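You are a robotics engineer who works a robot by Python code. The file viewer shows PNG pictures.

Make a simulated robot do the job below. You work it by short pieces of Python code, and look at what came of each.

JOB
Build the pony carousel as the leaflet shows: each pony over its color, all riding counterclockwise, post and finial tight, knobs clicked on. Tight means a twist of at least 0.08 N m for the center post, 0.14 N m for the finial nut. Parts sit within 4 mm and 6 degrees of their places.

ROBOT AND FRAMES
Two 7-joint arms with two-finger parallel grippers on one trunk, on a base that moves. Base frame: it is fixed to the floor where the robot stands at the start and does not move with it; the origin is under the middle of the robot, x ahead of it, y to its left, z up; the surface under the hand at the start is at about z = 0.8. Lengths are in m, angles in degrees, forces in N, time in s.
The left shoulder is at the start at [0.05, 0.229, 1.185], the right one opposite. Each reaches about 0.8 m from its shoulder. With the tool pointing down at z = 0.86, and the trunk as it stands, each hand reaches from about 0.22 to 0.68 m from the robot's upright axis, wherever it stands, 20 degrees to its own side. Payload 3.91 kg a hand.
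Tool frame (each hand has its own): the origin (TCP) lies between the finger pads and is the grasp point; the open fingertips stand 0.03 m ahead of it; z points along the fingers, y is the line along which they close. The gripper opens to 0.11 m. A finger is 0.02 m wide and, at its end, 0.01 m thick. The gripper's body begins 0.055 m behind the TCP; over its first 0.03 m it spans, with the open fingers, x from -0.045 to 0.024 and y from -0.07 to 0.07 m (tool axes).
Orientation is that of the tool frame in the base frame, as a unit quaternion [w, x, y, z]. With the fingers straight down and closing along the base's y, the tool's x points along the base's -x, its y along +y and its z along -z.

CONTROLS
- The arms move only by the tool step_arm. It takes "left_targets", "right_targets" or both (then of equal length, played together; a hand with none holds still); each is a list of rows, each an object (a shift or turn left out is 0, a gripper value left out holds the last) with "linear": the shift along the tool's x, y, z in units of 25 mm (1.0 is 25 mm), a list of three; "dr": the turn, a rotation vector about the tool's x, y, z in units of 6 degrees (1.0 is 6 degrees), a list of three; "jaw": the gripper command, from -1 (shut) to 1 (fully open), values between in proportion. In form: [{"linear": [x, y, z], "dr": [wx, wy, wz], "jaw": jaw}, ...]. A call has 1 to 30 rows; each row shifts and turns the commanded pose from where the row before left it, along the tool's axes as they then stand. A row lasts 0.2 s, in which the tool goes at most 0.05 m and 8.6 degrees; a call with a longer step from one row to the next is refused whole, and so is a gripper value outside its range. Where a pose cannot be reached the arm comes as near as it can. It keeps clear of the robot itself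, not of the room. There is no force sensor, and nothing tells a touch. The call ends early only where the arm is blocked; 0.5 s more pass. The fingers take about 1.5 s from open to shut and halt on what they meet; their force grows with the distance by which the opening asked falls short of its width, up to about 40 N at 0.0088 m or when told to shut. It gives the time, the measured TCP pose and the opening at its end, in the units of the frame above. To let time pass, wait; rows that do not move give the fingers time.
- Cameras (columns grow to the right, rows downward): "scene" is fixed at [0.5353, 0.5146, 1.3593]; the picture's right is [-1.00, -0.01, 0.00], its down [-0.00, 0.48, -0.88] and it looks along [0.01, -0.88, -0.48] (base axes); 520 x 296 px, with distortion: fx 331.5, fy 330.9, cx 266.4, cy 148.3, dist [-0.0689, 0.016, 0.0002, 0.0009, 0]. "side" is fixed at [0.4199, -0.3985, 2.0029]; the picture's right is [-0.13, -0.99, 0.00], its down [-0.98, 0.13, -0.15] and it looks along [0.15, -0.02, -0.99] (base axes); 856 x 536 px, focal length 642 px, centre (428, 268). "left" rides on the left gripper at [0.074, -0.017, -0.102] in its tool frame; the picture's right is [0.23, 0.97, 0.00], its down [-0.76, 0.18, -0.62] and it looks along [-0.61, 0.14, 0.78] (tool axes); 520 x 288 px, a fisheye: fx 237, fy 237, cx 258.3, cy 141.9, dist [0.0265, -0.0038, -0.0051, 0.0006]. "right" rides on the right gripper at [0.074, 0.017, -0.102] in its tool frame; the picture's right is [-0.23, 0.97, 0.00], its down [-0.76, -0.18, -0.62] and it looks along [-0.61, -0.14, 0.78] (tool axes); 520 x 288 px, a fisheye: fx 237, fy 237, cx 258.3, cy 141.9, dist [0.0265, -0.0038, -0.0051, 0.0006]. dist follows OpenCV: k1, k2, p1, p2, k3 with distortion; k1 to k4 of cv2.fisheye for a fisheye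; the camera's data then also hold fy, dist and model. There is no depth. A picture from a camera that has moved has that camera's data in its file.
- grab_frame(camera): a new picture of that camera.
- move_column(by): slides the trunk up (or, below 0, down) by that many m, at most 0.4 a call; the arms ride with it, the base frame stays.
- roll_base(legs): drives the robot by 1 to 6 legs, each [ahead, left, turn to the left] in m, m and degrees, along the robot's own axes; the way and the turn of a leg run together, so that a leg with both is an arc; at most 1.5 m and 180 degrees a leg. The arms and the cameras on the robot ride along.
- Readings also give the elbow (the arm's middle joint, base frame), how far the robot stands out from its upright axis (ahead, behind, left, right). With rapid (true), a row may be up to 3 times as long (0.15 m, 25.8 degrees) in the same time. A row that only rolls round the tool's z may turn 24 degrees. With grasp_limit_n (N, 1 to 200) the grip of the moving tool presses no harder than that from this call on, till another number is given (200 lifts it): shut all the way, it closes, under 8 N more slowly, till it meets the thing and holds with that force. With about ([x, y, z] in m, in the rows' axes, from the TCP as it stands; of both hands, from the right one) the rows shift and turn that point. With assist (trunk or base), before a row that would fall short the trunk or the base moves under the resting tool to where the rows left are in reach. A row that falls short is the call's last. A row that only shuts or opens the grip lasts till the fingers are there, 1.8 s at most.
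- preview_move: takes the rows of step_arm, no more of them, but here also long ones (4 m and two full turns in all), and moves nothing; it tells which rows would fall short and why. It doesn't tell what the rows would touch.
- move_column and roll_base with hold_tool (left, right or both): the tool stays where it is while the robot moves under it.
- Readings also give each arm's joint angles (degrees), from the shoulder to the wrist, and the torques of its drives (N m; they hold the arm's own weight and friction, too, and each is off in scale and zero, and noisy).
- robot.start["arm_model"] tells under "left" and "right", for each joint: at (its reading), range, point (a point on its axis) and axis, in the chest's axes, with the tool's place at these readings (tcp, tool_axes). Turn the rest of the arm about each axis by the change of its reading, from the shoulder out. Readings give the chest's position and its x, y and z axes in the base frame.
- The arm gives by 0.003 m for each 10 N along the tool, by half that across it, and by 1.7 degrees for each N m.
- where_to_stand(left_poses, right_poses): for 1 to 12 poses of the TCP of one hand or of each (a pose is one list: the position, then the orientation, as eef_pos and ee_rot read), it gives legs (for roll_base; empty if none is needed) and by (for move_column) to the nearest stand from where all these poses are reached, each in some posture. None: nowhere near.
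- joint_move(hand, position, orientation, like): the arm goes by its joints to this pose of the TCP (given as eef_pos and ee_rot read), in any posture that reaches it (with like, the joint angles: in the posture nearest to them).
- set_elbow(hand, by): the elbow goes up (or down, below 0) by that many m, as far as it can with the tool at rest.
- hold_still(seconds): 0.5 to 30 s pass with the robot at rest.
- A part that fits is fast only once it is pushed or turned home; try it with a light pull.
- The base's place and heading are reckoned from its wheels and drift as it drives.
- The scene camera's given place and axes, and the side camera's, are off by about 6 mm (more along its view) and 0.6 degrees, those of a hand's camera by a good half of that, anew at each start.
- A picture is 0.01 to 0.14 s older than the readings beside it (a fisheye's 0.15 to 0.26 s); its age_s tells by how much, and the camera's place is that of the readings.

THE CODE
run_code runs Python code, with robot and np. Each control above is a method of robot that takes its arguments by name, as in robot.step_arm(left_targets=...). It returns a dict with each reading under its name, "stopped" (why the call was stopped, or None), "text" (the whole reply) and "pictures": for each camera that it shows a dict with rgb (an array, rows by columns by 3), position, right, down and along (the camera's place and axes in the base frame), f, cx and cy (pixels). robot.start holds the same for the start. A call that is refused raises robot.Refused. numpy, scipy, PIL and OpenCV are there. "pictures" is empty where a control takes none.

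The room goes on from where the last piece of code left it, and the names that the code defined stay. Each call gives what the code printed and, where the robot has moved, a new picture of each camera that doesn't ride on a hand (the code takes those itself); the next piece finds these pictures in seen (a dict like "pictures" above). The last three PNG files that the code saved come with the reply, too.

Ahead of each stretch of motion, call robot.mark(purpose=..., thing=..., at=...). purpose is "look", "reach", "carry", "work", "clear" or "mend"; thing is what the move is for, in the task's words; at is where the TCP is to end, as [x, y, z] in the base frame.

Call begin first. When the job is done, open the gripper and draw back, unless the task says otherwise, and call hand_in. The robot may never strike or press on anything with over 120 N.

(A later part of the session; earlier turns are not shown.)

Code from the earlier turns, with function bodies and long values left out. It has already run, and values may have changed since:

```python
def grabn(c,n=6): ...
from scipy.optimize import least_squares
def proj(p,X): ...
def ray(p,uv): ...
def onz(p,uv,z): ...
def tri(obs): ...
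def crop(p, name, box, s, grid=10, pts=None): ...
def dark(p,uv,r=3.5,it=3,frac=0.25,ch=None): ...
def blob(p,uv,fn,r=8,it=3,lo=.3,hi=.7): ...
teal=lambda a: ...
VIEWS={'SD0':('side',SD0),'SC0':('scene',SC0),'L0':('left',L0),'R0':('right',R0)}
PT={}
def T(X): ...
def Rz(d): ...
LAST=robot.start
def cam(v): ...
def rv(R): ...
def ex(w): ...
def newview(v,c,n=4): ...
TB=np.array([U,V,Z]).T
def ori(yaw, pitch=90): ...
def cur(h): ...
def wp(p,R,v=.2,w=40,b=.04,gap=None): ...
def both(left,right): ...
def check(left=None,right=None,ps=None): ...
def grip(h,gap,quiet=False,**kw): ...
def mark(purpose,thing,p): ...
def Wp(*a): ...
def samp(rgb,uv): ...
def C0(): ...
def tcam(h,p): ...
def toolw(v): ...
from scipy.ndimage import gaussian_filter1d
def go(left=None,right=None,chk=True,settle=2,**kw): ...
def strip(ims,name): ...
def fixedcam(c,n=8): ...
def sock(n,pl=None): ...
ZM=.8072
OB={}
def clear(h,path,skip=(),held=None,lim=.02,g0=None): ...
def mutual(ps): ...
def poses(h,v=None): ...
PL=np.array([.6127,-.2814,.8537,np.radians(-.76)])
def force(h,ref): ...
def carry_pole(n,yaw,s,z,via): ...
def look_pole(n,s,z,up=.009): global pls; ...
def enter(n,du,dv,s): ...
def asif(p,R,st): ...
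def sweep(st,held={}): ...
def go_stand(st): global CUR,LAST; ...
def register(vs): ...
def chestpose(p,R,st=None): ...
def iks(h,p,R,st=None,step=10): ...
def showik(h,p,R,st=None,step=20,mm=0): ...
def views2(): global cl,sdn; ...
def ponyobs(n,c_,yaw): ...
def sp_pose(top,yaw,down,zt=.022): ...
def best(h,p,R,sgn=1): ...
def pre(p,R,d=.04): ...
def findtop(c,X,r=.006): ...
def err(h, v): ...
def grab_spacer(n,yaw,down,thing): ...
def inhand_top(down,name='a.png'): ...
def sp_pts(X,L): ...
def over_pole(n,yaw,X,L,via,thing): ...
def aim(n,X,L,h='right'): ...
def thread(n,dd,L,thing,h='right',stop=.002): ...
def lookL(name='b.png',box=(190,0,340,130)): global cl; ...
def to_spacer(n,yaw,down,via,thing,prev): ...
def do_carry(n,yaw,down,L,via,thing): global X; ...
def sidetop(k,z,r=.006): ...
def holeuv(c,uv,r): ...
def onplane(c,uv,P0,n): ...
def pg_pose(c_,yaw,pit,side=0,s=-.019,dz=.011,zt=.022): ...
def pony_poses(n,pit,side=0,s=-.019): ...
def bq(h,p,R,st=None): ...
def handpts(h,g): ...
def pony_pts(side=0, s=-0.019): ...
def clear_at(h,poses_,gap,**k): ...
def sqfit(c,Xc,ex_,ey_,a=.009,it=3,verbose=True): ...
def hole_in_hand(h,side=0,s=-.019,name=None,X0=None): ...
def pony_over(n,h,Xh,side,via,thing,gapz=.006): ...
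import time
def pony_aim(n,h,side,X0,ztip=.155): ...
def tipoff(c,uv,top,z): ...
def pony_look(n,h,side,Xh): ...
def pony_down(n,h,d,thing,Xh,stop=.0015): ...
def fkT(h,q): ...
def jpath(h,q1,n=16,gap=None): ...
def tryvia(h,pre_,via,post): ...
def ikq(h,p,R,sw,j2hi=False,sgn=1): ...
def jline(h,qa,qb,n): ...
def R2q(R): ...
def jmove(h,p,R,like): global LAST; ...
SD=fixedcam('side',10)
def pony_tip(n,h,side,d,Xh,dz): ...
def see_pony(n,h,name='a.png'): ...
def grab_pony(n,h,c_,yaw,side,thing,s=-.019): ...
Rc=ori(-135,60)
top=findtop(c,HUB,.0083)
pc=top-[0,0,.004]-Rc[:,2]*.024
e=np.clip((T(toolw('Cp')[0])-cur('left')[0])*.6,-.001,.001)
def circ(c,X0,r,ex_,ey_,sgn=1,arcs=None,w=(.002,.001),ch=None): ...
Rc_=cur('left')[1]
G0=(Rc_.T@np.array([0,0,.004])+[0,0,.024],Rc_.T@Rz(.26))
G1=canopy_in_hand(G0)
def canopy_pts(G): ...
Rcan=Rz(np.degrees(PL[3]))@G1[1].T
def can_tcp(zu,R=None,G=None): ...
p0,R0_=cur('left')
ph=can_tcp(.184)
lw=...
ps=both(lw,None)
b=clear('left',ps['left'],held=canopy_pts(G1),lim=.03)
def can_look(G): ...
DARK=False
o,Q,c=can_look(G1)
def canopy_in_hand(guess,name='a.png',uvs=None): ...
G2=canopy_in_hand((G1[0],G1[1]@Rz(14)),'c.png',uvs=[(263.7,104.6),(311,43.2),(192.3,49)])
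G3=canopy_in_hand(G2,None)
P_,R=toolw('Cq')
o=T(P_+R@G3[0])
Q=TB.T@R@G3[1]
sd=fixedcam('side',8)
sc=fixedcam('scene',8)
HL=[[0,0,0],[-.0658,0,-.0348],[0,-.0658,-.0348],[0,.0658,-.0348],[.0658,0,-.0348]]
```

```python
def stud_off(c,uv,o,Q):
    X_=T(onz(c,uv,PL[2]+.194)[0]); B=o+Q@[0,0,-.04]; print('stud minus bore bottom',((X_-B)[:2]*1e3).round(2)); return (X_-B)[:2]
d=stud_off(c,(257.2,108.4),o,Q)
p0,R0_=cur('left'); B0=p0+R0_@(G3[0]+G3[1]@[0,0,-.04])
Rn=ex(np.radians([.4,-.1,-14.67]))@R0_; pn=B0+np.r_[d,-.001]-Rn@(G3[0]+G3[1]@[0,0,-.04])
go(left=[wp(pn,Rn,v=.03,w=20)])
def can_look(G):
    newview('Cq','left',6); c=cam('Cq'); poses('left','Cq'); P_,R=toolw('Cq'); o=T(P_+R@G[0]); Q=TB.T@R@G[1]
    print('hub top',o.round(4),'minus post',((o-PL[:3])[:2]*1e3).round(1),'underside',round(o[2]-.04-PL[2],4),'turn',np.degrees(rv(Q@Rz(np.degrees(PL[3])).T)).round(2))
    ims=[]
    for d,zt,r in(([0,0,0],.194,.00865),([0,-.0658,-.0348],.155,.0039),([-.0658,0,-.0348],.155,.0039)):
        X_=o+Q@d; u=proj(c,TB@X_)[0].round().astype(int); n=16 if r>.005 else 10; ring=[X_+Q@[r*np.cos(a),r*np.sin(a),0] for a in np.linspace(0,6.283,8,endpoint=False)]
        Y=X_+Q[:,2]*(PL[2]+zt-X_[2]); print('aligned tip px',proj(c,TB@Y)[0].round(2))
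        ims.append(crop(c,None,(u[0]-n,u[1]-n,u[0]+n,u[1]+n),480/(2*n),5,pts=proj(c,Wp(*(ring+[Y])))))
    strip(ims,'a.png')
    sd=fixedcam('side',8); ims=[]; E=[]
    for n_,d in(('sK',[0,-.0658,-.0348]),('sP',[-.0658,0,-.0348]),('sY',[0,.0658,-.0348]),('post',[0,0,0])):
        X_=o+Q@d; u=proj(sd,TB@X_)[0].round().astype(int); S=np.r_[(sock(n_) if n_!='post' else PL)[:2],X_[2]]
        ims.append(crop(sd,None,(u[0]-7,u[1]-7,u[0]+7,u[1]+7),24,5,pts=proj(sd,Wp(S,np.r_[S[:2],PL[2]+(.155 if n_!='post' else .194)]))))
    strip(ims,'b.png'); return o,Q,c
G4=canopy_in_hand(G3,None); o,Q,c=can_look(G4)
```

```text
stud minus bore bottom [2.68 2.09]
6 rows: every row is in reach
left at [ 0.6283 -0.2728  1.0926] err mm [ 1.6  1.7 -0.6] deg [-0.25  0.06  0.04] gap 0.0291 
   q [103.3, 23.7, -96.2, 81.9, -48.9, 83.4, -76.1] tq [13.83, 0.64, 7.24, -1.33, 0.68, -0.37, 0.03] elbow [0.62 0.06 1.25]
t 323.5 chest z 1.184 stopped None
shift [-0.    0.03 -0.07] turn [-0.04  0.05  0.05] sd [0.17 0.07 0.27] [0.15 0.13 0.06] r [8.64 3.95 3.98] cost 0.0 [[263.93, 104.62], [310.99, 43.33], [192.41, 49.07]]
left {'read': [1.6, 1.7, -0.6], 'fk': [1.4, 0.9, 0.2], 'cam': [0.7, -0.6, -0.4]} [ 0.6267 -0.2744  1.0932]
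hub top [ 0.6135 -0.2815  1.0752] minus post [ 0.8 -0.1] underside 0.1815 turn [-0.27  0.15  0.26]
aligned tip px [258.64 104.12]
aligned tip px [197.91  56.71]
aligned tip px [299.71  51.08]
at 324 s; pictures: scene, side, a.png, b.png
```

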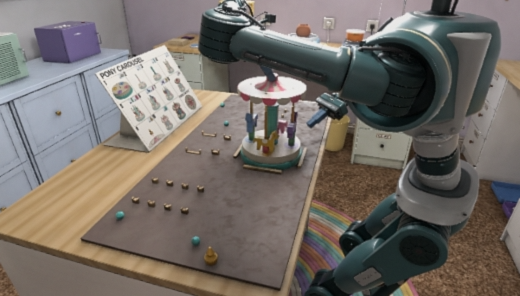

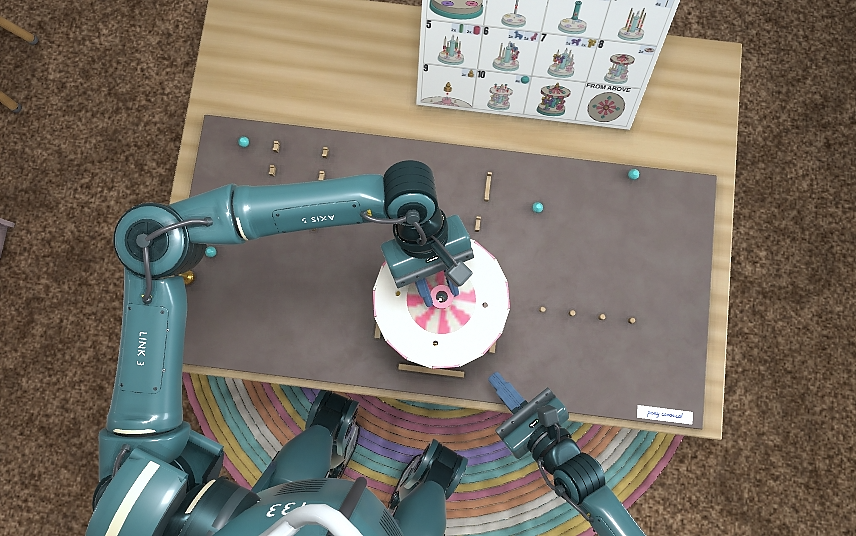

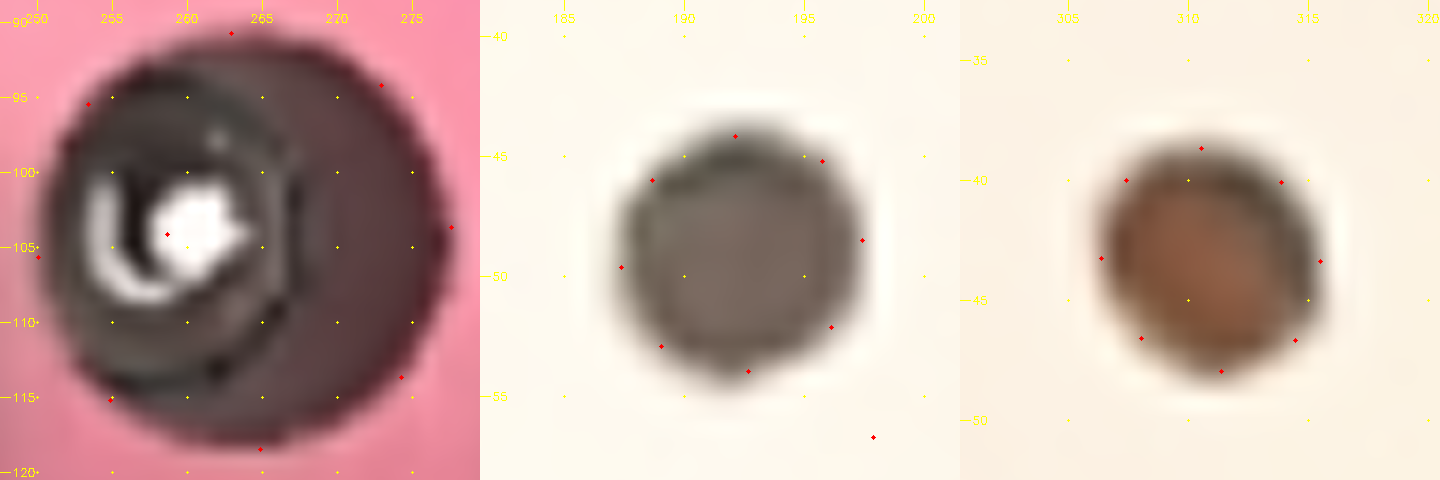

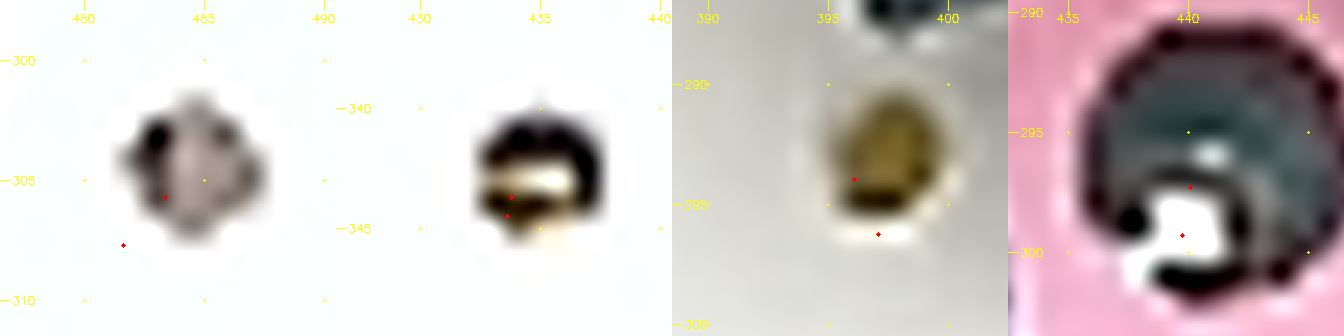

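```python
ref=LAST; p,R=cur('left'); d=np.array([-.0007,.0010,0]); R=Rz(-.15)@R
go(left=[wp(p+d+[0,0,-.001],R,v=.01,b=.0005),wp(p+d+[0,0,-.012],R,v=.02)],chk=False,settle=1,quiet=True)
o_=poses('left'); F=force('left',ref); e=(o_['read'][2]+o_['fk'][2])/2-o_['cmd'][2]; print(F)
if e<.003 and F[2]<4:
    go(left=[wp(p+d+[0,0,-.0235],R,v=.03)],chk=False); print(force('left',ref))
G5=canopy_in_hand(G4,None); o,Q,c=can_look(G5)
```

```text
left {'read': [1.8, 0.4, -0.3], 'fk': [1.7, 0.6, -0.2]} [ 0.626  -0.2734  1.0812]
[ 0.  -0.2  0.4]
left at [ 0.6272 -0.2727  1.0689] err mm [ 1.3  0.7 -0.8] deg [-0.17  0.09  0.05] gap 0.0291 
   q [101.4, 24.3, -98.2, 83.4, -50.1, 80.5, -77.1] tq [14.3, 0.41, 7.5, -1.39, 0.76, -0.23, 0.03] elbow [0.62 0.06 1.24]
t 325.8 chest z 1.1866 stopped None
[ 0.1 -0.7 -1. ]
shift [ 0.   -0.01 -0.03] turn [ 0.04 -0.01  0.01] sd [0.17 0.07 0.27] [0.15 0.13 0.06] r [8.65 3.99 3.98] cost 0.0 [[263.91, 104.62], [310.97, 43.36], [192.42, 49.12]]
left {'read': [1.3, 0.7, -0.8], 'fk': [1.1, 1.9, -1.0], 'cam': [0.9, 1.7, -2.0]} [ 0.626  -0.2734  1.0697]
hub top [ 0.6126 -0.2804  1.0511] minus post [-0.1  1. ] underside 0.1574 turn [-0.15  0.18  0.18]
aligned tip px [263.16 104.55]
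aligned tip px [193.92  51.21]
aligned tip px [307.91  45.46]
at 326 s; pictures: scene, side, a.png, b.png
```

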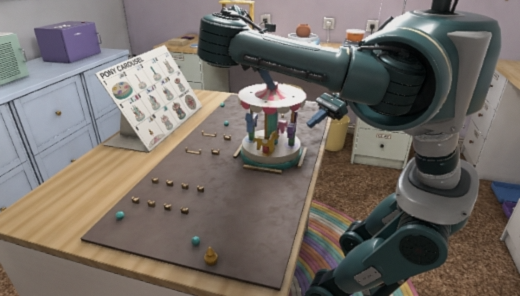

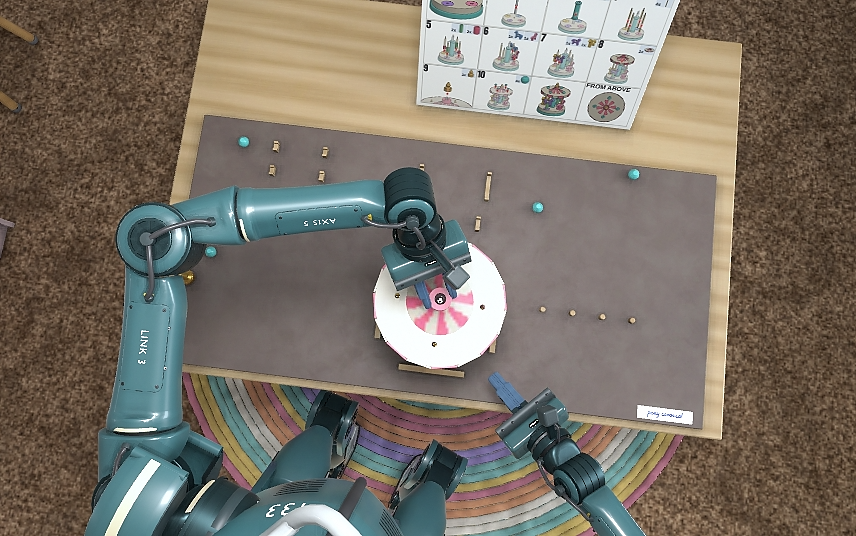

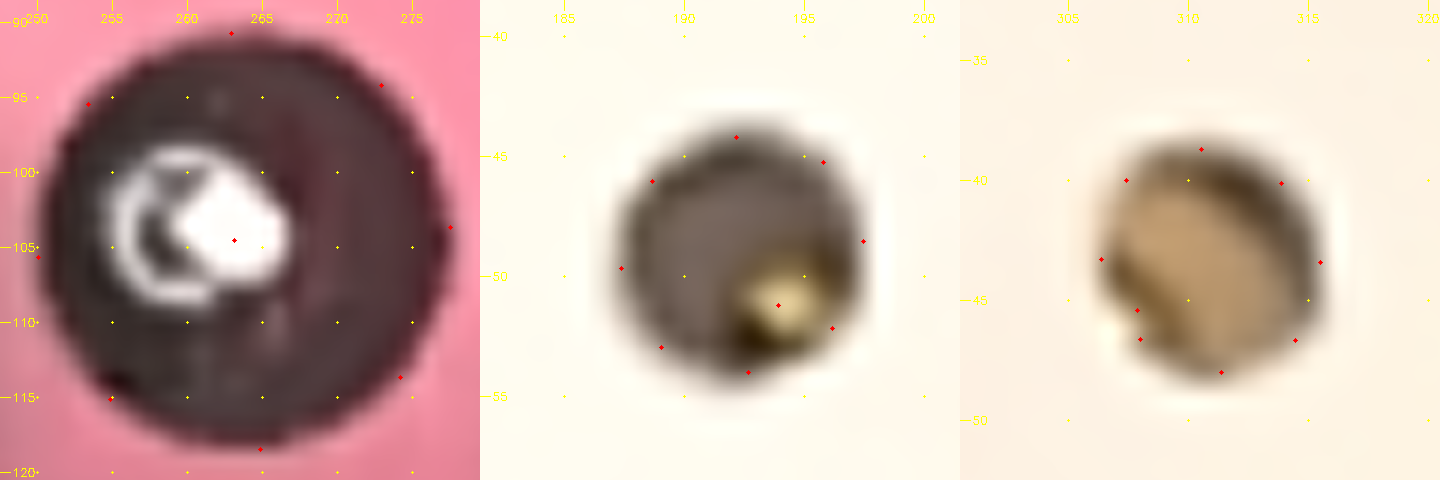

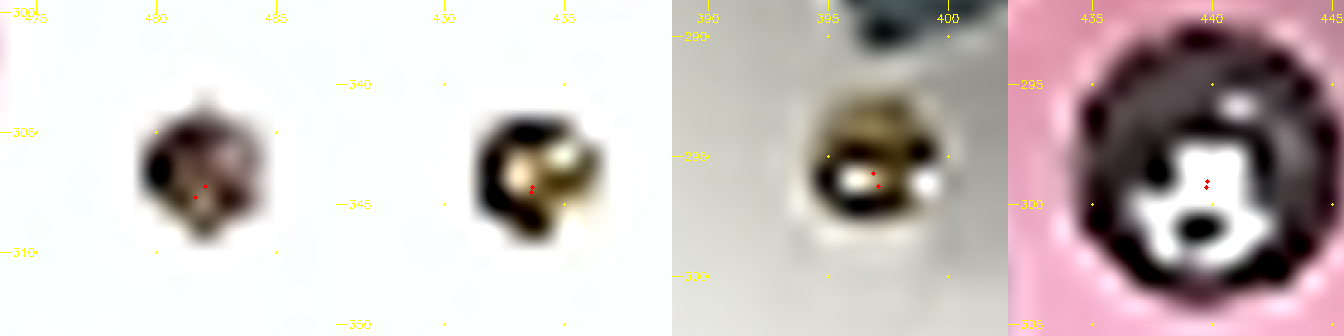

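```python
ref=LAST; p,R=cur('left')
go(left=[wp(p+[0,0,-.009],R,v=.02)],chk=False,settle=1,quiet=True)
o_=poses('left'); F=force('left',ref); e=(o_['read'][2]+o_['fk'][2])/2-o_['cmd'][2]; print(F)
if e<.003 and F[2]<4:
    go(left=[wp(p+[0,0,-.0225],R,v=.02)],chk=False); print(force('left',ref))
newview('Cq','left',6); c=cam('Cq'); poses('left','Cq'); crop(c,'a.png',(150,0,400,190),4.5,20)
sc=fixedcam('scene',8); crop(sc,'b.png',(232,72,315,175),10,10)
```

```text
left {'read': [0.6, 1.5, -2.4], 'fk': [0.2, 1.0, -1.2]} [ 0.626  -0.2734  1.0607]
[0.  0.5 1.1]
left at [ 0.6279 -0.272   1.0486] err mm [1.9 1.4 1.4] deg [-0.53  0.3  -0.01] gap 0.0291 
   q [99.3, 24.5, -98.7, 83.8, -51.5, 78.7, -78.0] tq [12.32, 0.04, 5.26, -1.19, -0.01, 0.0, 0.07] elbow [0.62 0.06 1.23]
t 328.1 chest z 1.1867 stopped None
[-0.5 -0.5  6.1]
left {'read': [1.9, 1.4, 1.4], 'fk': [1.2, 1.4, 2.4], 'cam': [1.9, 1.3, 1.1]} [ 0.626  -0.2734  1.0472]
at 328 s; pictures: scene, side, a.png, b.png
```

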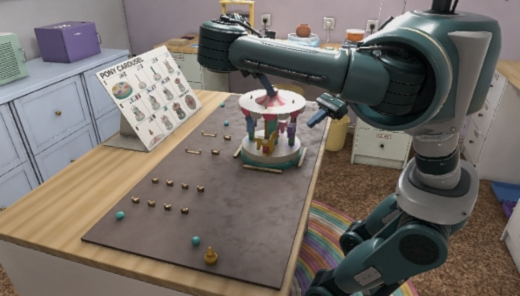

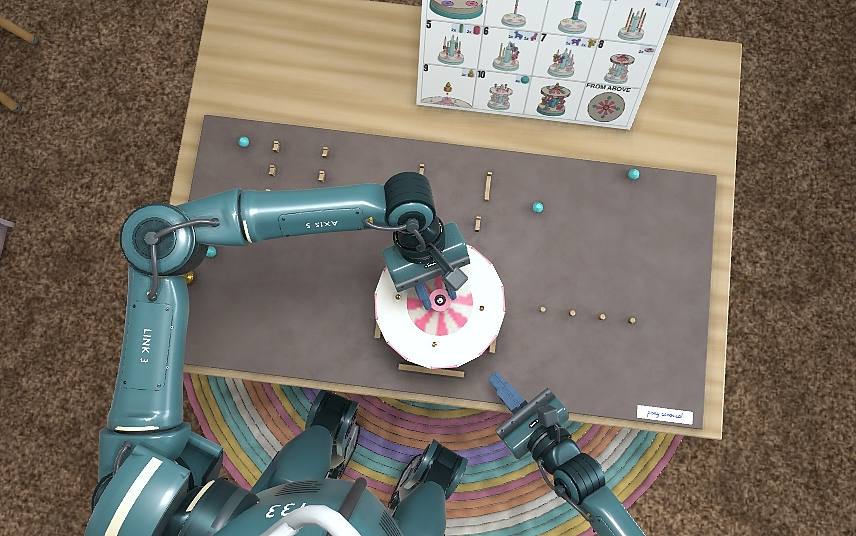

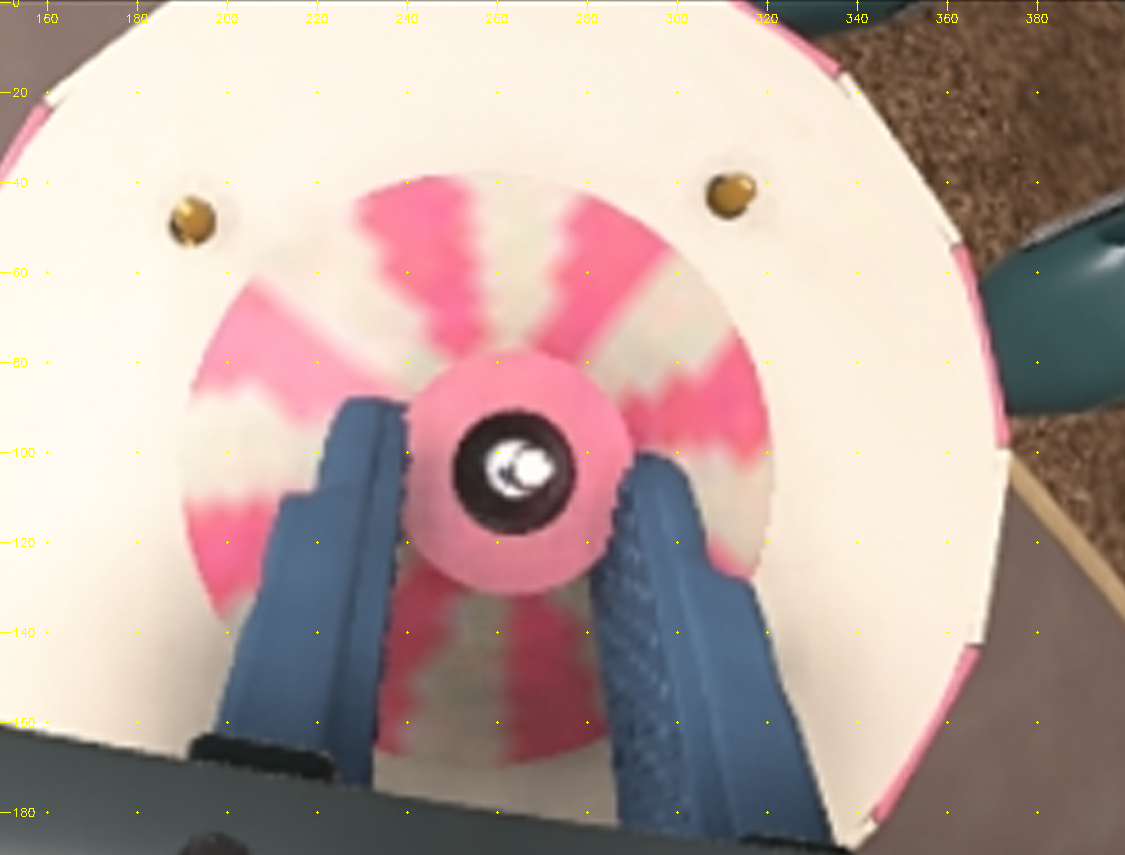

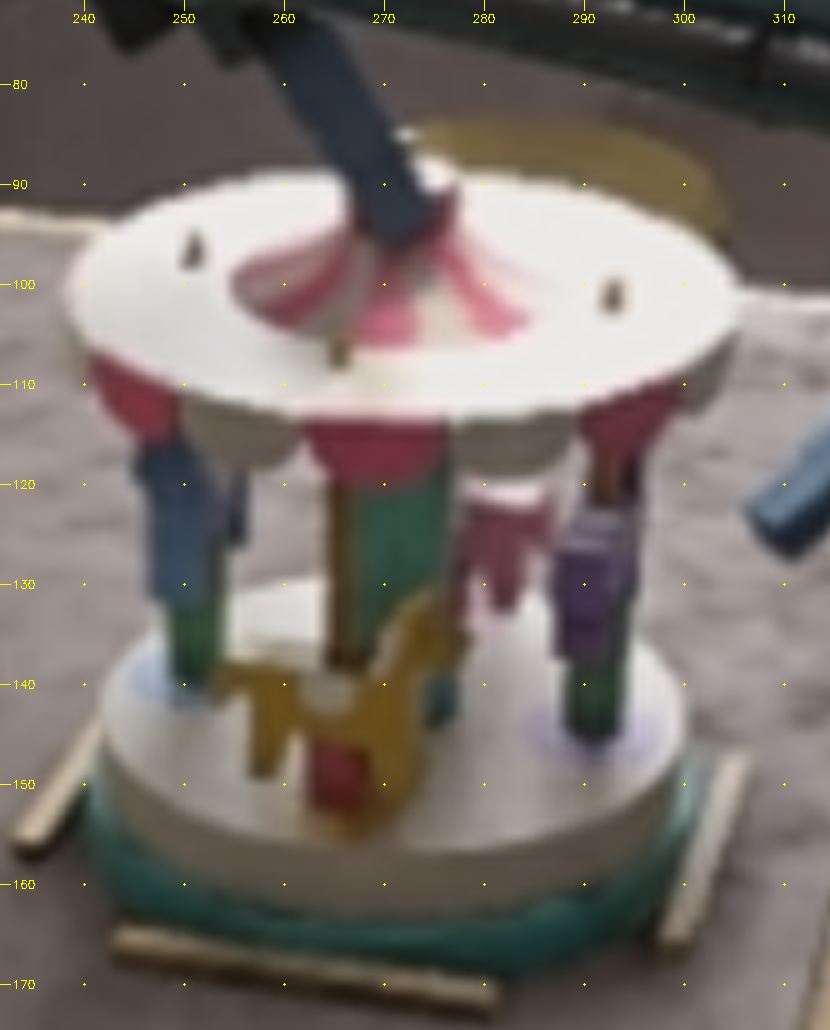

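```python
sc=fixedcam('scene',10)
a=crop(sc,None,(196,240,226,272),20,5); b_=crop(SD,None,(171,261,201,293),20,5); strip([a,b_],'a.png')
crop(cam('F2'),'b.png',(100,0,180,95),10,10)
crop(cam('F3'),'c.png',(50,0,160,120),8,10)
for v in('F1','F2','F3'): print(v,T(cam(v)['position']))
print([k for k in VIEWS])
```

```text
F1 [0.53102593 0.20821748 1.10656726]
F2 [0.52900631 0.1941134  1.03098457]
F3 [0.53107464 0.17366822 0.98697769]
['SD0', 'SC0', 'L0', 'R0', 'L1', 'R1', 'L2', 'L3', 'L4', 'R4', 'SC4', 'R5', 'L5', 'SC5', 'R6', 'L6', 'SC6', 'R7', 'L7', 'R8', 'L9', 'R10', 'R11', 'R12', 'L13', 'R13', 'SDn', 'SCn', 'L14', 'L15', 'R15', 'L16', 'R16', 'R17', 'R18', 'Lo', 'Rp', 'Lp', 'Rq', 'B1', 'B2', 'Pp', 'Pq', 'F1', 'F2', 'F3', 'Ppright', 'Ppleft', 'Rw', 'Cp', 'Cg', 'Cq']
at 328 s; pictures: a.png, b.png, c.png
```

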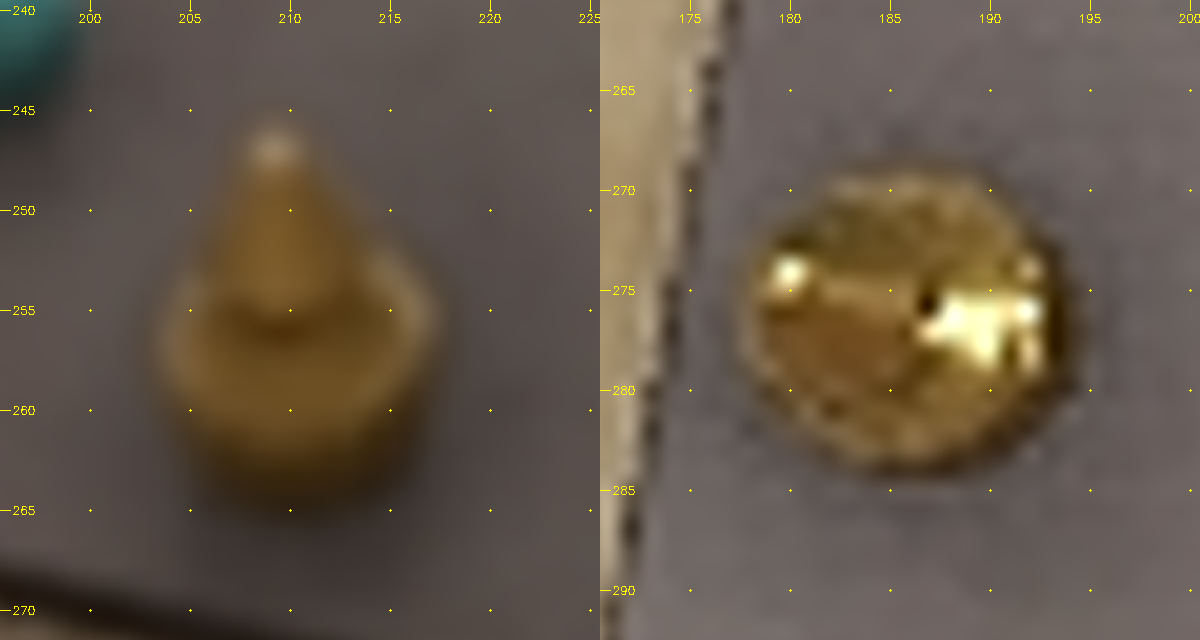

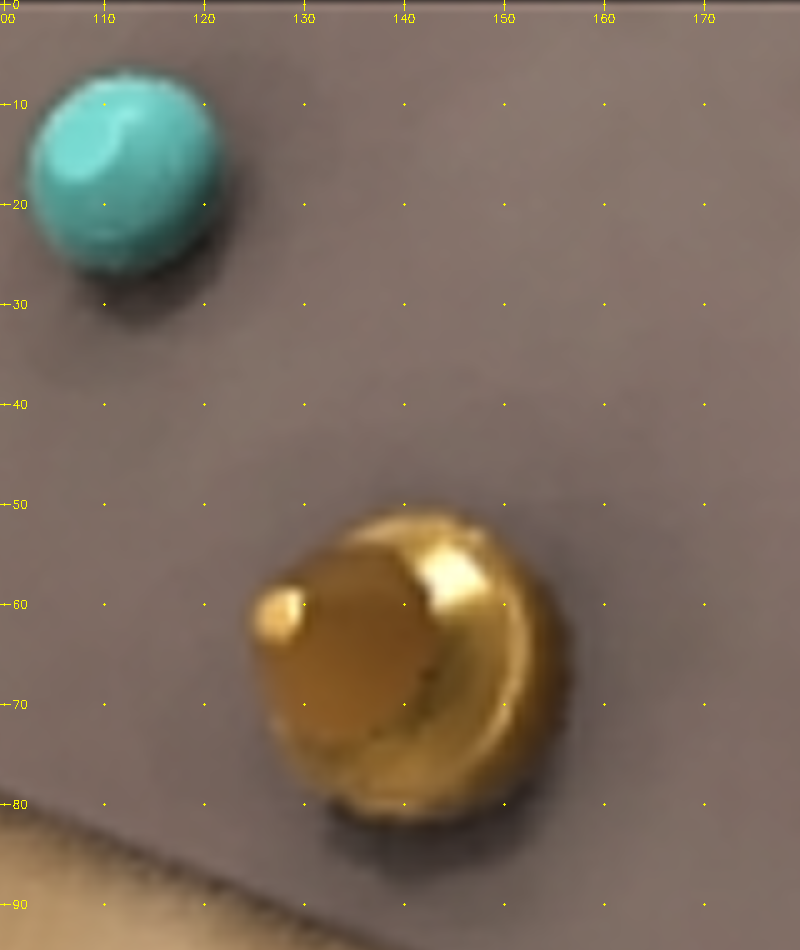

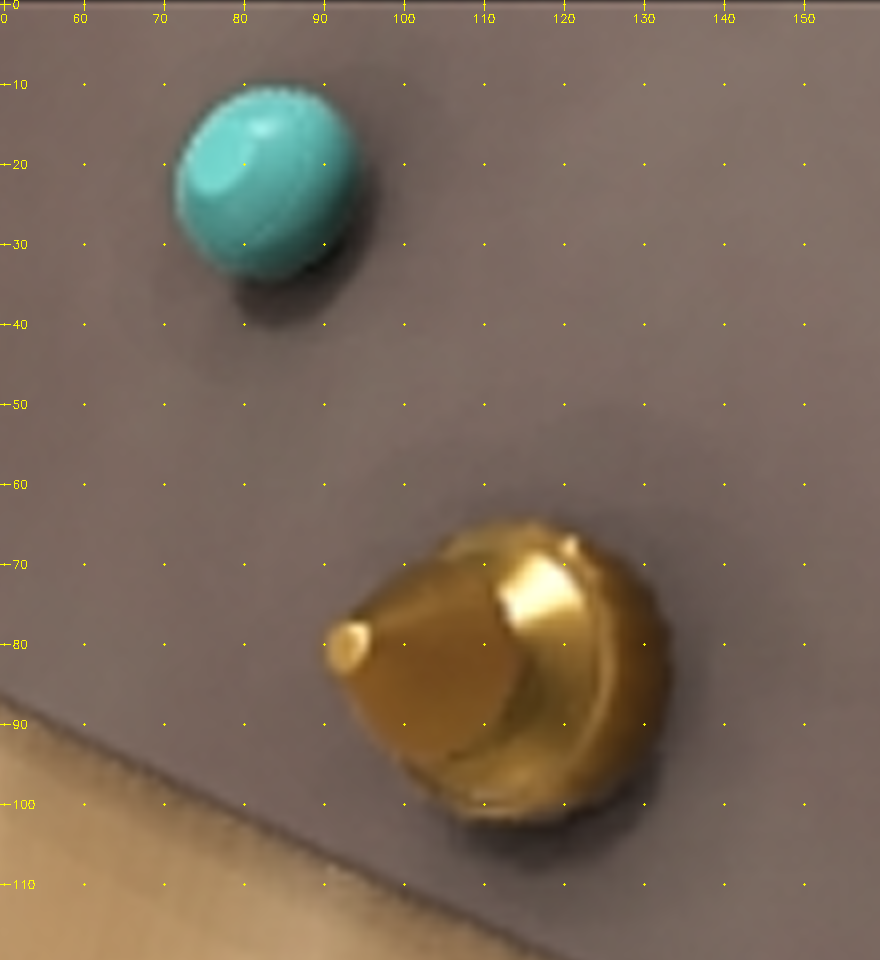

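```python
X_,e=tri([(sc,(209.2,246.9)),(SD,(179.9,274.1))]); FT=T(X_); print(FT.round(4),e)
X_,e=tri([(sc,(209.2,246.9)),(cam('F2'),(127.4,61)),(cam('F3'),(92.9,80.4))]); print(T(X_).round(4),e); FT2=T(X_)
def axisdist(c,uv,A):
    r=T(ray(c,uv)[0]); o=T(c['position']); t=((A[:2]-o[:2])@r[:2])/(r[:2]@r[:2]); X_=o+r*t; return round(np.linalg.norm(X_[:2]-A[:2])*1e3,1),round((X_[2]-ZM)*1e3,1)
c3=cam('F3'); A=T(onz(c3,(92.9,80.4),FT[2])[0]); print(A)
for nm,uv in(('top edge',(114,64.5)),('bot edge',(112,102.3)),('cone hi',(106,69.5)),('cone lo',(102.5,95))): print(nm,axisdist(c3,uv,A))
for nm,uv in(('foot',(133.5,84)),('ring',(126,83)),('neck',(115.5,83))):
    print(nm,[(z,round(np.linalg.norm((T(onz(c3,uv,ZM+z/1e3)[0])-A)[:2])*1e3,1)) for z in(0,3,6,9,12,15,18,21)])
def prof(c,A,P_,name,box,s):
    pts=[np.r_[A[:2]+r*np.array([np.cos(a),np.sin(a)]),ZM+z] for r,z in P_ for a in np.linspace(0,6.283,28,endpoint=False)]
    return crop(c,name,box,s,5,pts=proj(c,Wp(*pts)))
P_=[(.014,0),(.014,.014),(.009,.022)]
prof(c3,A,P_,'a.png',(85,55,140,110),16); prof(sc,FT,P_,'b.png',(196,240,226,272),26)
for k,uv in(('k2',(196,241)),('k1',(120,215.5))):
    ub=blob(sc,uv,teal,r=6); ua=blob(SD,proj(SD,PT[k])[0],teal,r=8); print(k,ua,ub)
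```

```text
[0.6225 0.1893 0.8483] [array([-0.02, -0.  ]), array([0.  , 0.03])]
[0.6201 0.1919 0.8506] [array([0.45, 0.37]), array([-0.14,  0.02]), array([-1.43, -0.84])]
[0.62028671 0.19238906 0.8483127 ]
top edge (np.float64(13.5), np.float64(19.9))
bot edge (np.float64(14.2), np.float64(13.2))
cone hi (np.float64(8.7), np.float64(28.0))
cone lo (np.float64(9.0), np.float64(26.9))
foot [(0, np.float64(12.0)), (3, np.float64(13.3)), (6, np.float64(14.6)), (9, np.float64(16.0)), (12, np.float64(17.3)), (15, np.float64(18.6)), (18, np.float64(19.9)), (21, np.float64(21.2))]
ring [(0, np.float64(5.4)), (3, np.float64(6.8)), (6, np.float64(8.2)), (9, np.float64(9.6)), (12, np.float64(11.0)), (15, np.float64(12.4)), (18, np.float64(13.8)), (21, np.float64(15.3))]
neck [(0, np.float64(4.5)), (3, np.float64(2.9)), (6, np.float64(1.4)), (9, np.float64(0.6)), (12, np.float64(2.0)), (15, np.float64(3.6)), (18, np.float64(5.1)), (21, np.float64(6.7))]
k2 [210.46705437 251.28611559] [195.37669845 240.37271048]
k1 [243.36359946 141.40578677] [119.58996271 214.76946866]
at 328 s; pictures: a.png, b.png
```

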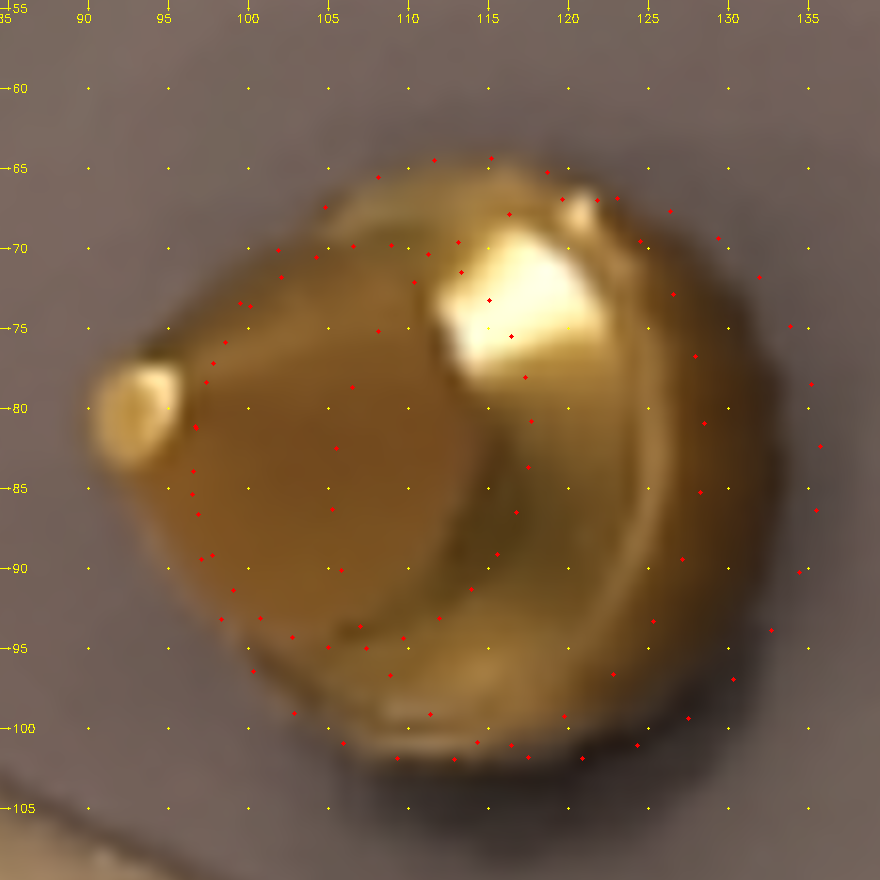

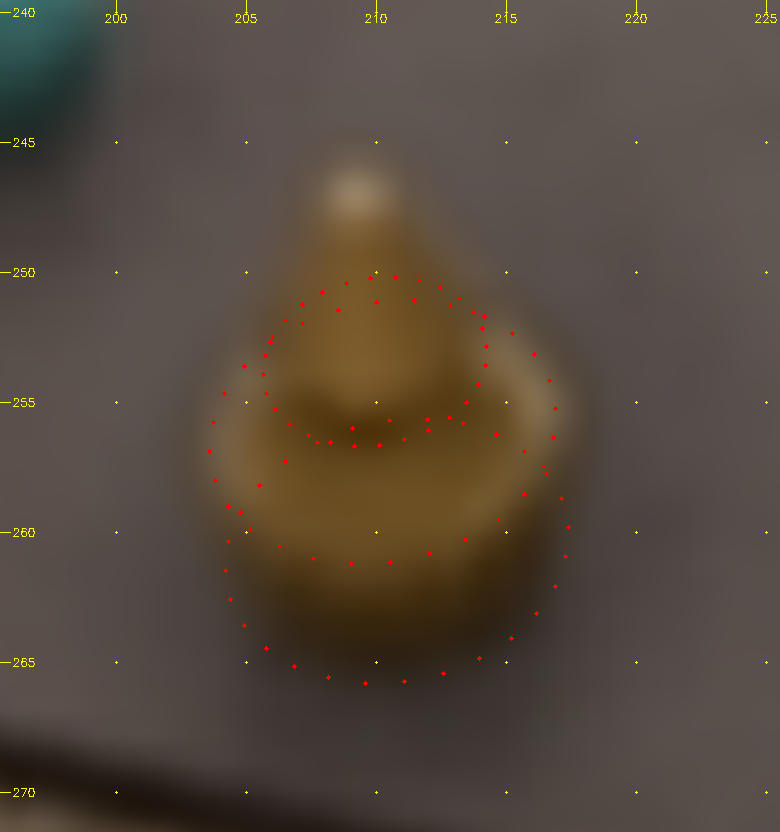

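```python
OB['can2']=(PL[0],PL[1],.103,.974,.9975); OB['cone2']=(PL[0],PL[1],.03,.99,1.01); OB['hub2']=(PL[0],PL[1],.0165,.99,1.032)
FIN=np.array([.621,.191,ZM]); OB['finial']=(FIN[0],FIN[1],.014,.8,.85)
phov=PL[:3]+[0,0,.194+.03+.033]
for yaw in(0,20,40,60,80):
    print(yaw,[(x[0],x[1].round().astype(int).tolist()) for x in iks('left',phov-[0,0,.04],ori(yaw),None,10) if x[0] in(100,110) and x[1][5]>0 and x[3]>-20 and x[1][1]<90])
for yaw in(-90,-45,0,45):
    print('pick',yaw,[(x[0],x[1].round().astype(int).tolist()) for x in iks('left',FIN+[0,0,.033],ori(yaw),None,10) if x[0] in(80,100) and x[1][5]>0 and x[3]>0])
```

```text
0 [(100, [104, 16, -94, 93, -76, 89, 95]), (110, [112, 15, -103, 93, -69, 82, 92])]
20 [(100, [104, 16, -94, 93, -76, 89, 115]), (110, [112, 15, -103, 93, -69, 82, 112])]
40 [(100, [104, 16, -94, 93, -76, 89, 135]), (110, [112, 15, -103, 93, -69, 82, 132])]
60 [(100, [104, 16, -94, 93, -76, 89, 155]), (110, [112, 15, -103, 93, -69, 82, 152])]
80 [(100, [104, 16, -94, 93, -76, 89, 175]), (110, [112, 15, -103, 93, -69, 82, 172])]
pick -90 [(80, [-32, 64, 18, 113, -116, 85, -58]), (100, [-51, 80, 26, 113, -107, 69, -52])]
pick -45 [(80, [-32, 64, 18, 113, -116, 85, -13]), (100, [-51, 80, 26, 113, -107, 69, -7])]
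pick 0 [(80, [-32, 64, 18, 113, -116, 85, 32]), (100, [-51, 80, 26, 113, -107, 69, 38])]
pick 45 [(80, [-32, 64, 18, 113, -116, 85, 77]), (100, [-51, 80, 26, 113, -107, 69, 83])]
at 328 s; pictures: none, as the robot has not moved
```

```python
p0,R0_=cur('left'); Rf=ori(-20); pf=FIN+[0,0,.033]
lw=[wp(pre(p0,R0_,.045),R0_,v=.1,b=.02,gap=.046),wp([.66,-.10,1.09],ori(-110,72),b=.06),wp([.64,.12,.99],ori(-40,88),b=.06),wp(pf+[0,0,.045],Rf)]
ps=both(lw,None); clear('left',ps['left']); check(ps=ps)
for yawh in(60,):
  for viaF in([wp([.655,.08,1.0],ori(5),b=.06),wp([.65,-.12,1.12],ori(40),b=.06),wp(phov+[0,0,.015],ori(yawh),b=.02)],[wp([.64,.03,.95],ori(5),b=.06),wp([.64,-.12,1.1],ori(40),b=.06),wp(phov+[0,0,.015],ori(yawh),b=.02)]):
    tryvia('left',ps['left'][::-1][::2][::-1]+[(pf,Rf,0),(pf+[0,0,.05],Rf,0)],viaF,[(phov-[0,0,.04],ori(yawh)),(phov-[0,0,.04],ori(yawh-105)),(phov-[0,0,.04],ori(yawh-210)),(phov-[0,0,.04],ori(yawh-312))])
```

```text
left clearances: {'finger-post': (14, 0), 'finger-cone2': (8, 0), 'finger-hub2': (6, 0), 'finger-finial': (10, 21)}
22 rows: every row is in reach
20 every row is in reach
20 every row is in reach
at 328 s; pictures: scene, side
```

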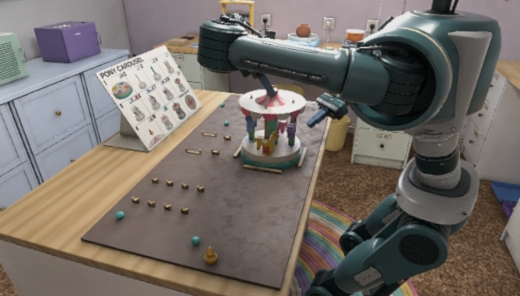

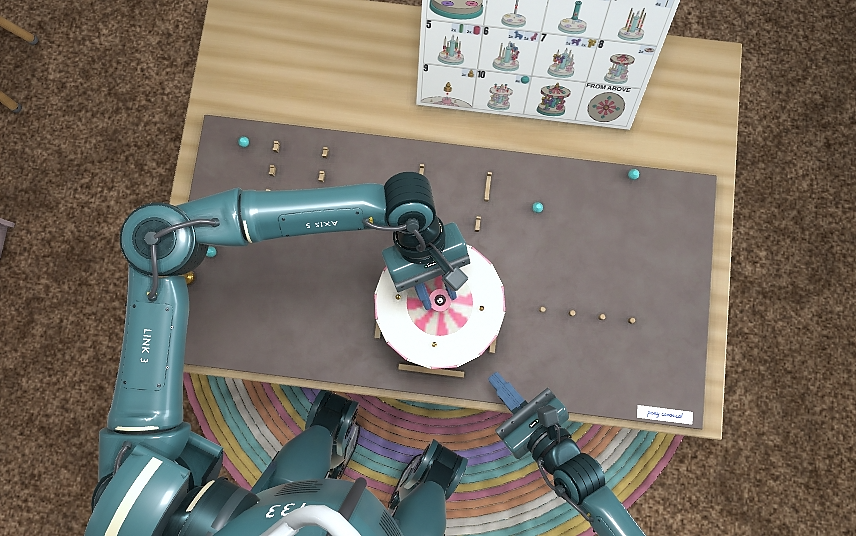

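```python
mark('clear','canopy',lw[0]['p']); grip('left',.046,quiet=True); mark('reach','finial',pf); go(left=lw,chk=False)
newview('Fp','left',6); c=cam('Fp'); poses('left','Fp')
prof(c,FIN,[(.0135,0),(.014,.015),(.002,.042)],'a.png',(220,70,310,160),11)
sd=fixedcam('side',10); sc=fixedcam('scene',10); SD3,SC3=sd,sc; crop(sd,'b.png',(370,232,510,372),7,10); crop(sc,'c.png',(232,72,315,175),10,10)
```

```text
left at [0.6242 0.19   0.8832] err mm [ 3.2 -1.  -2. ] deg [ 0.11 -0.01 -0.18] gap 0.046 
   q [102.6, 99.1, -123.4, 116.2, -101.6, 72.1, 17.9] tq [2.87, -2.93, 5.73, 0.42, 0.08, -0.21, 0.07] elbow [0.38 0.35 1.17]
t 333.6 chest z 1.1868 stopped None
left {'read': [3.2, -1.0, -2.0], 'fk': [2.9, -0.3, -1.7], 'cam': [2.6, -1.0, -1.4]} [0.621  0.191  0.8852]
at 334 s; pictures: scene, side, a.png, b.png, c.png
```

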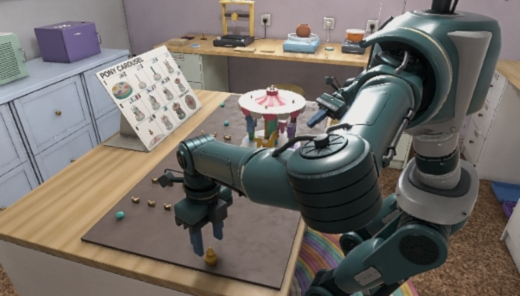

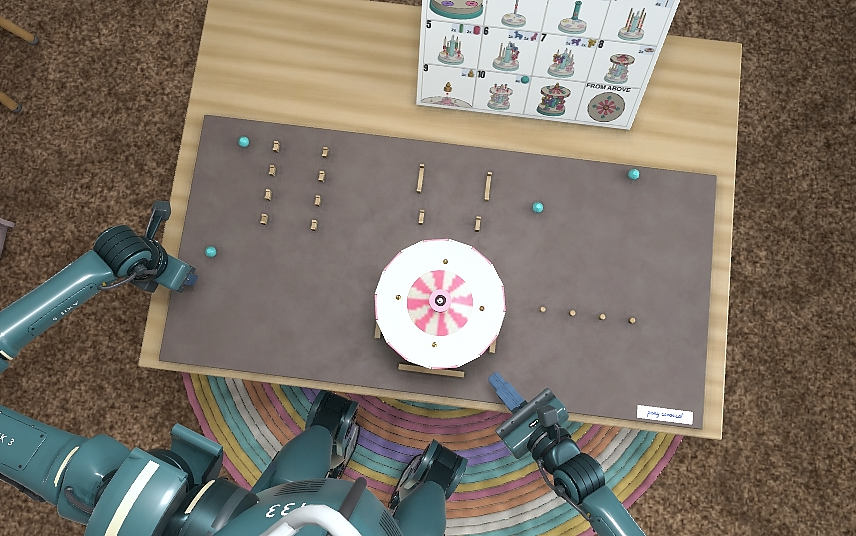

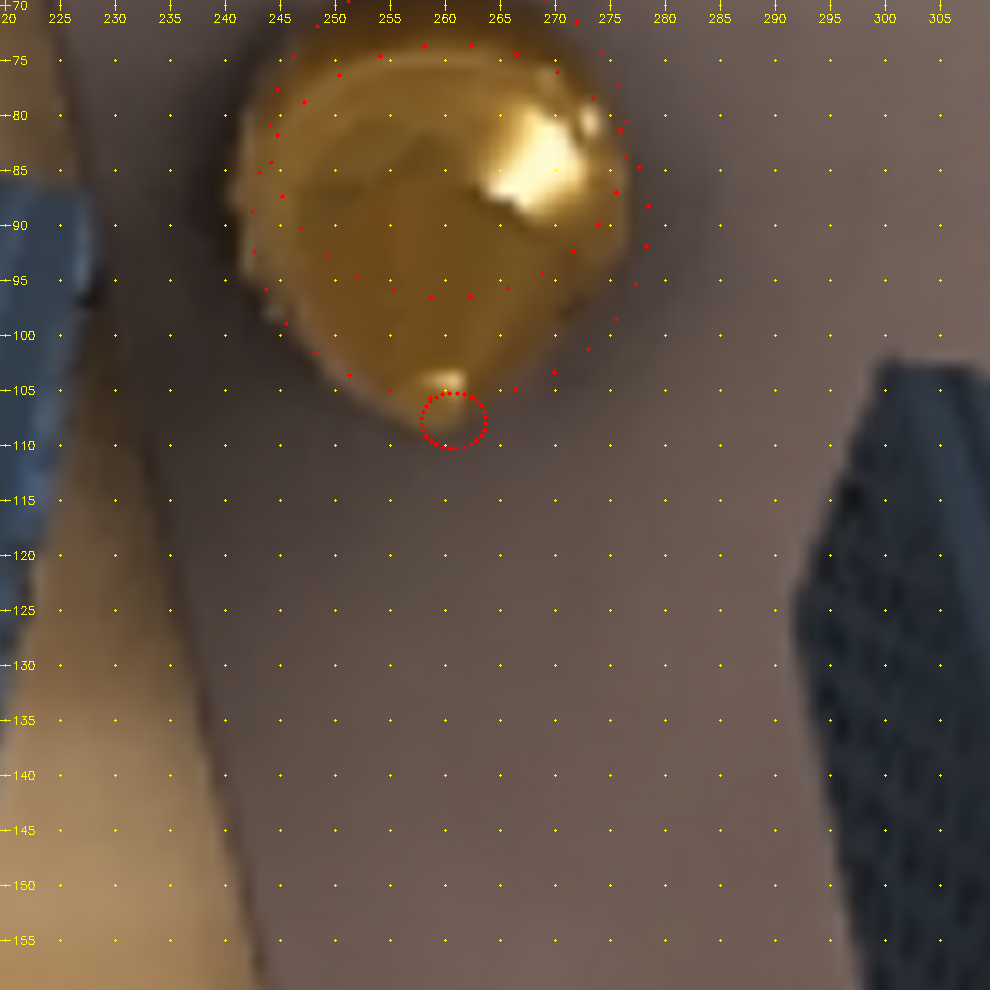

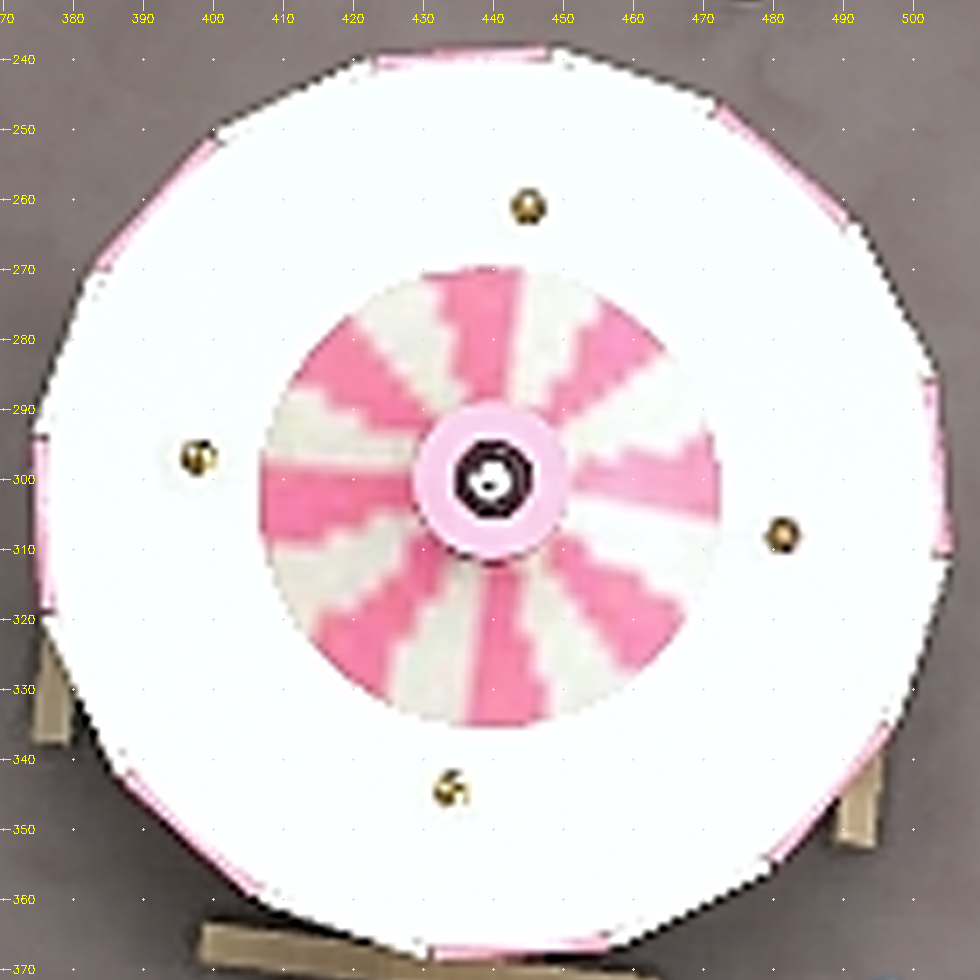

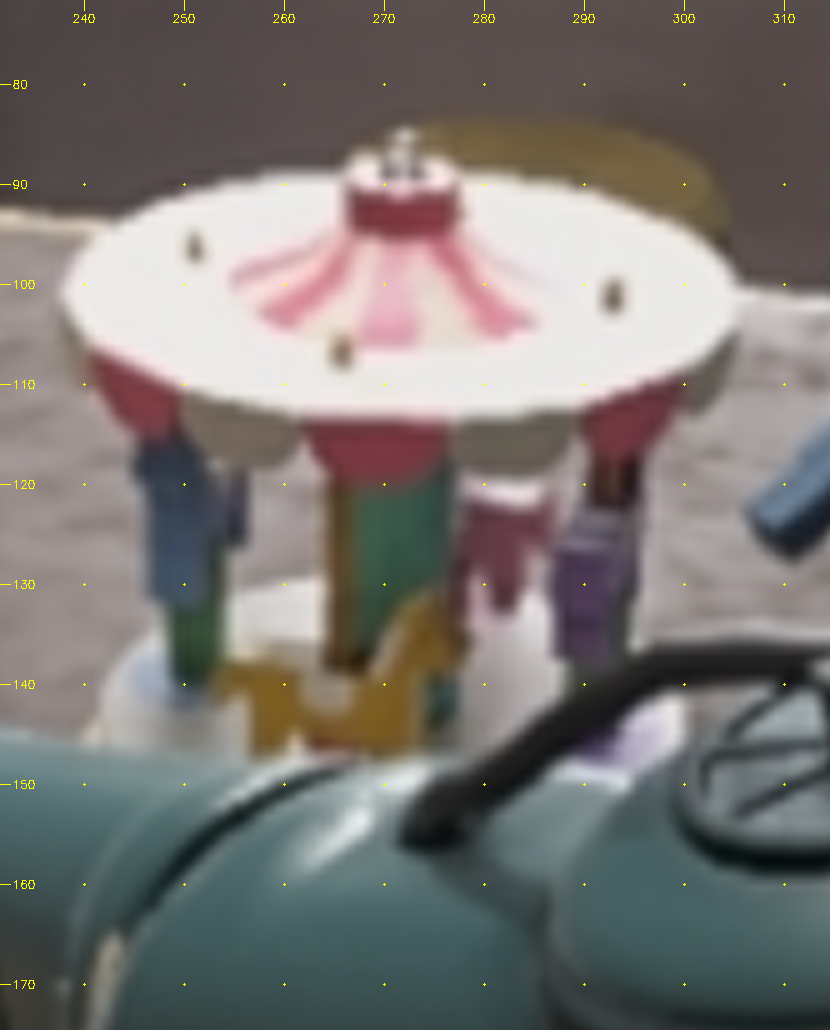

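```python
FIN=T(onz(c,(259.2,106.3),ZM+.0415)[0]); print(FIN); FIN[2]=ZM
pf=FIN+[0,0,.034]-np.array([.0015,-.0003,0])
go(left=[wp(pf,Rf,v=.07)],chk=False,settle=0,quiet=True); grip('left',0,grasp_limit_n=20); OB.pop('finial'); time.sleep(.4)
def fin_pic(name='a.png',z0=.034):
    c=tcam('left',grabn('left',5)); pts=[[r*np.cos(a),r*np.sin(a),z0-z] for r,z in((.0125,0),(.014,.015),(.002,.0415)) for a in np.linspace(0,6.283,24,endpoint=False)]
    crop(c,name,(220,80,305,185),10,5,pts=proj(c,np.array(pts))); return c
cF=fin_pic(); poses('left')
sc=fixedcam('scene',8); crop(sc,'b.png',(185,225,235,275),16,5)
```

```text
[0.62200844 0.19193266 0.8487    ]
left at [0.6227 0.1935 0.8403] err mm [ 2.2  1.3 -0.9] deg [ 0.01  0.11 -0.18] gap 0.0256 
   q [97.8, 94.9, -128.1, 112.4, -103.3, 62.4, 19.4] tq [3.74, -1.72, 5.55, 0.54, 0.01, -0.1, 0.05] elbow [0.4  0.35 1.17]
t 336.4 chest z 1.1868 stopped None
left {'read': [2.2, 1.3, -0.9], 'fk': [2.6, 0.1, -0.9]} [0.6205 0.1922 0.8412]
at 336 s; pictures: scene, side, a.png, b.png
```

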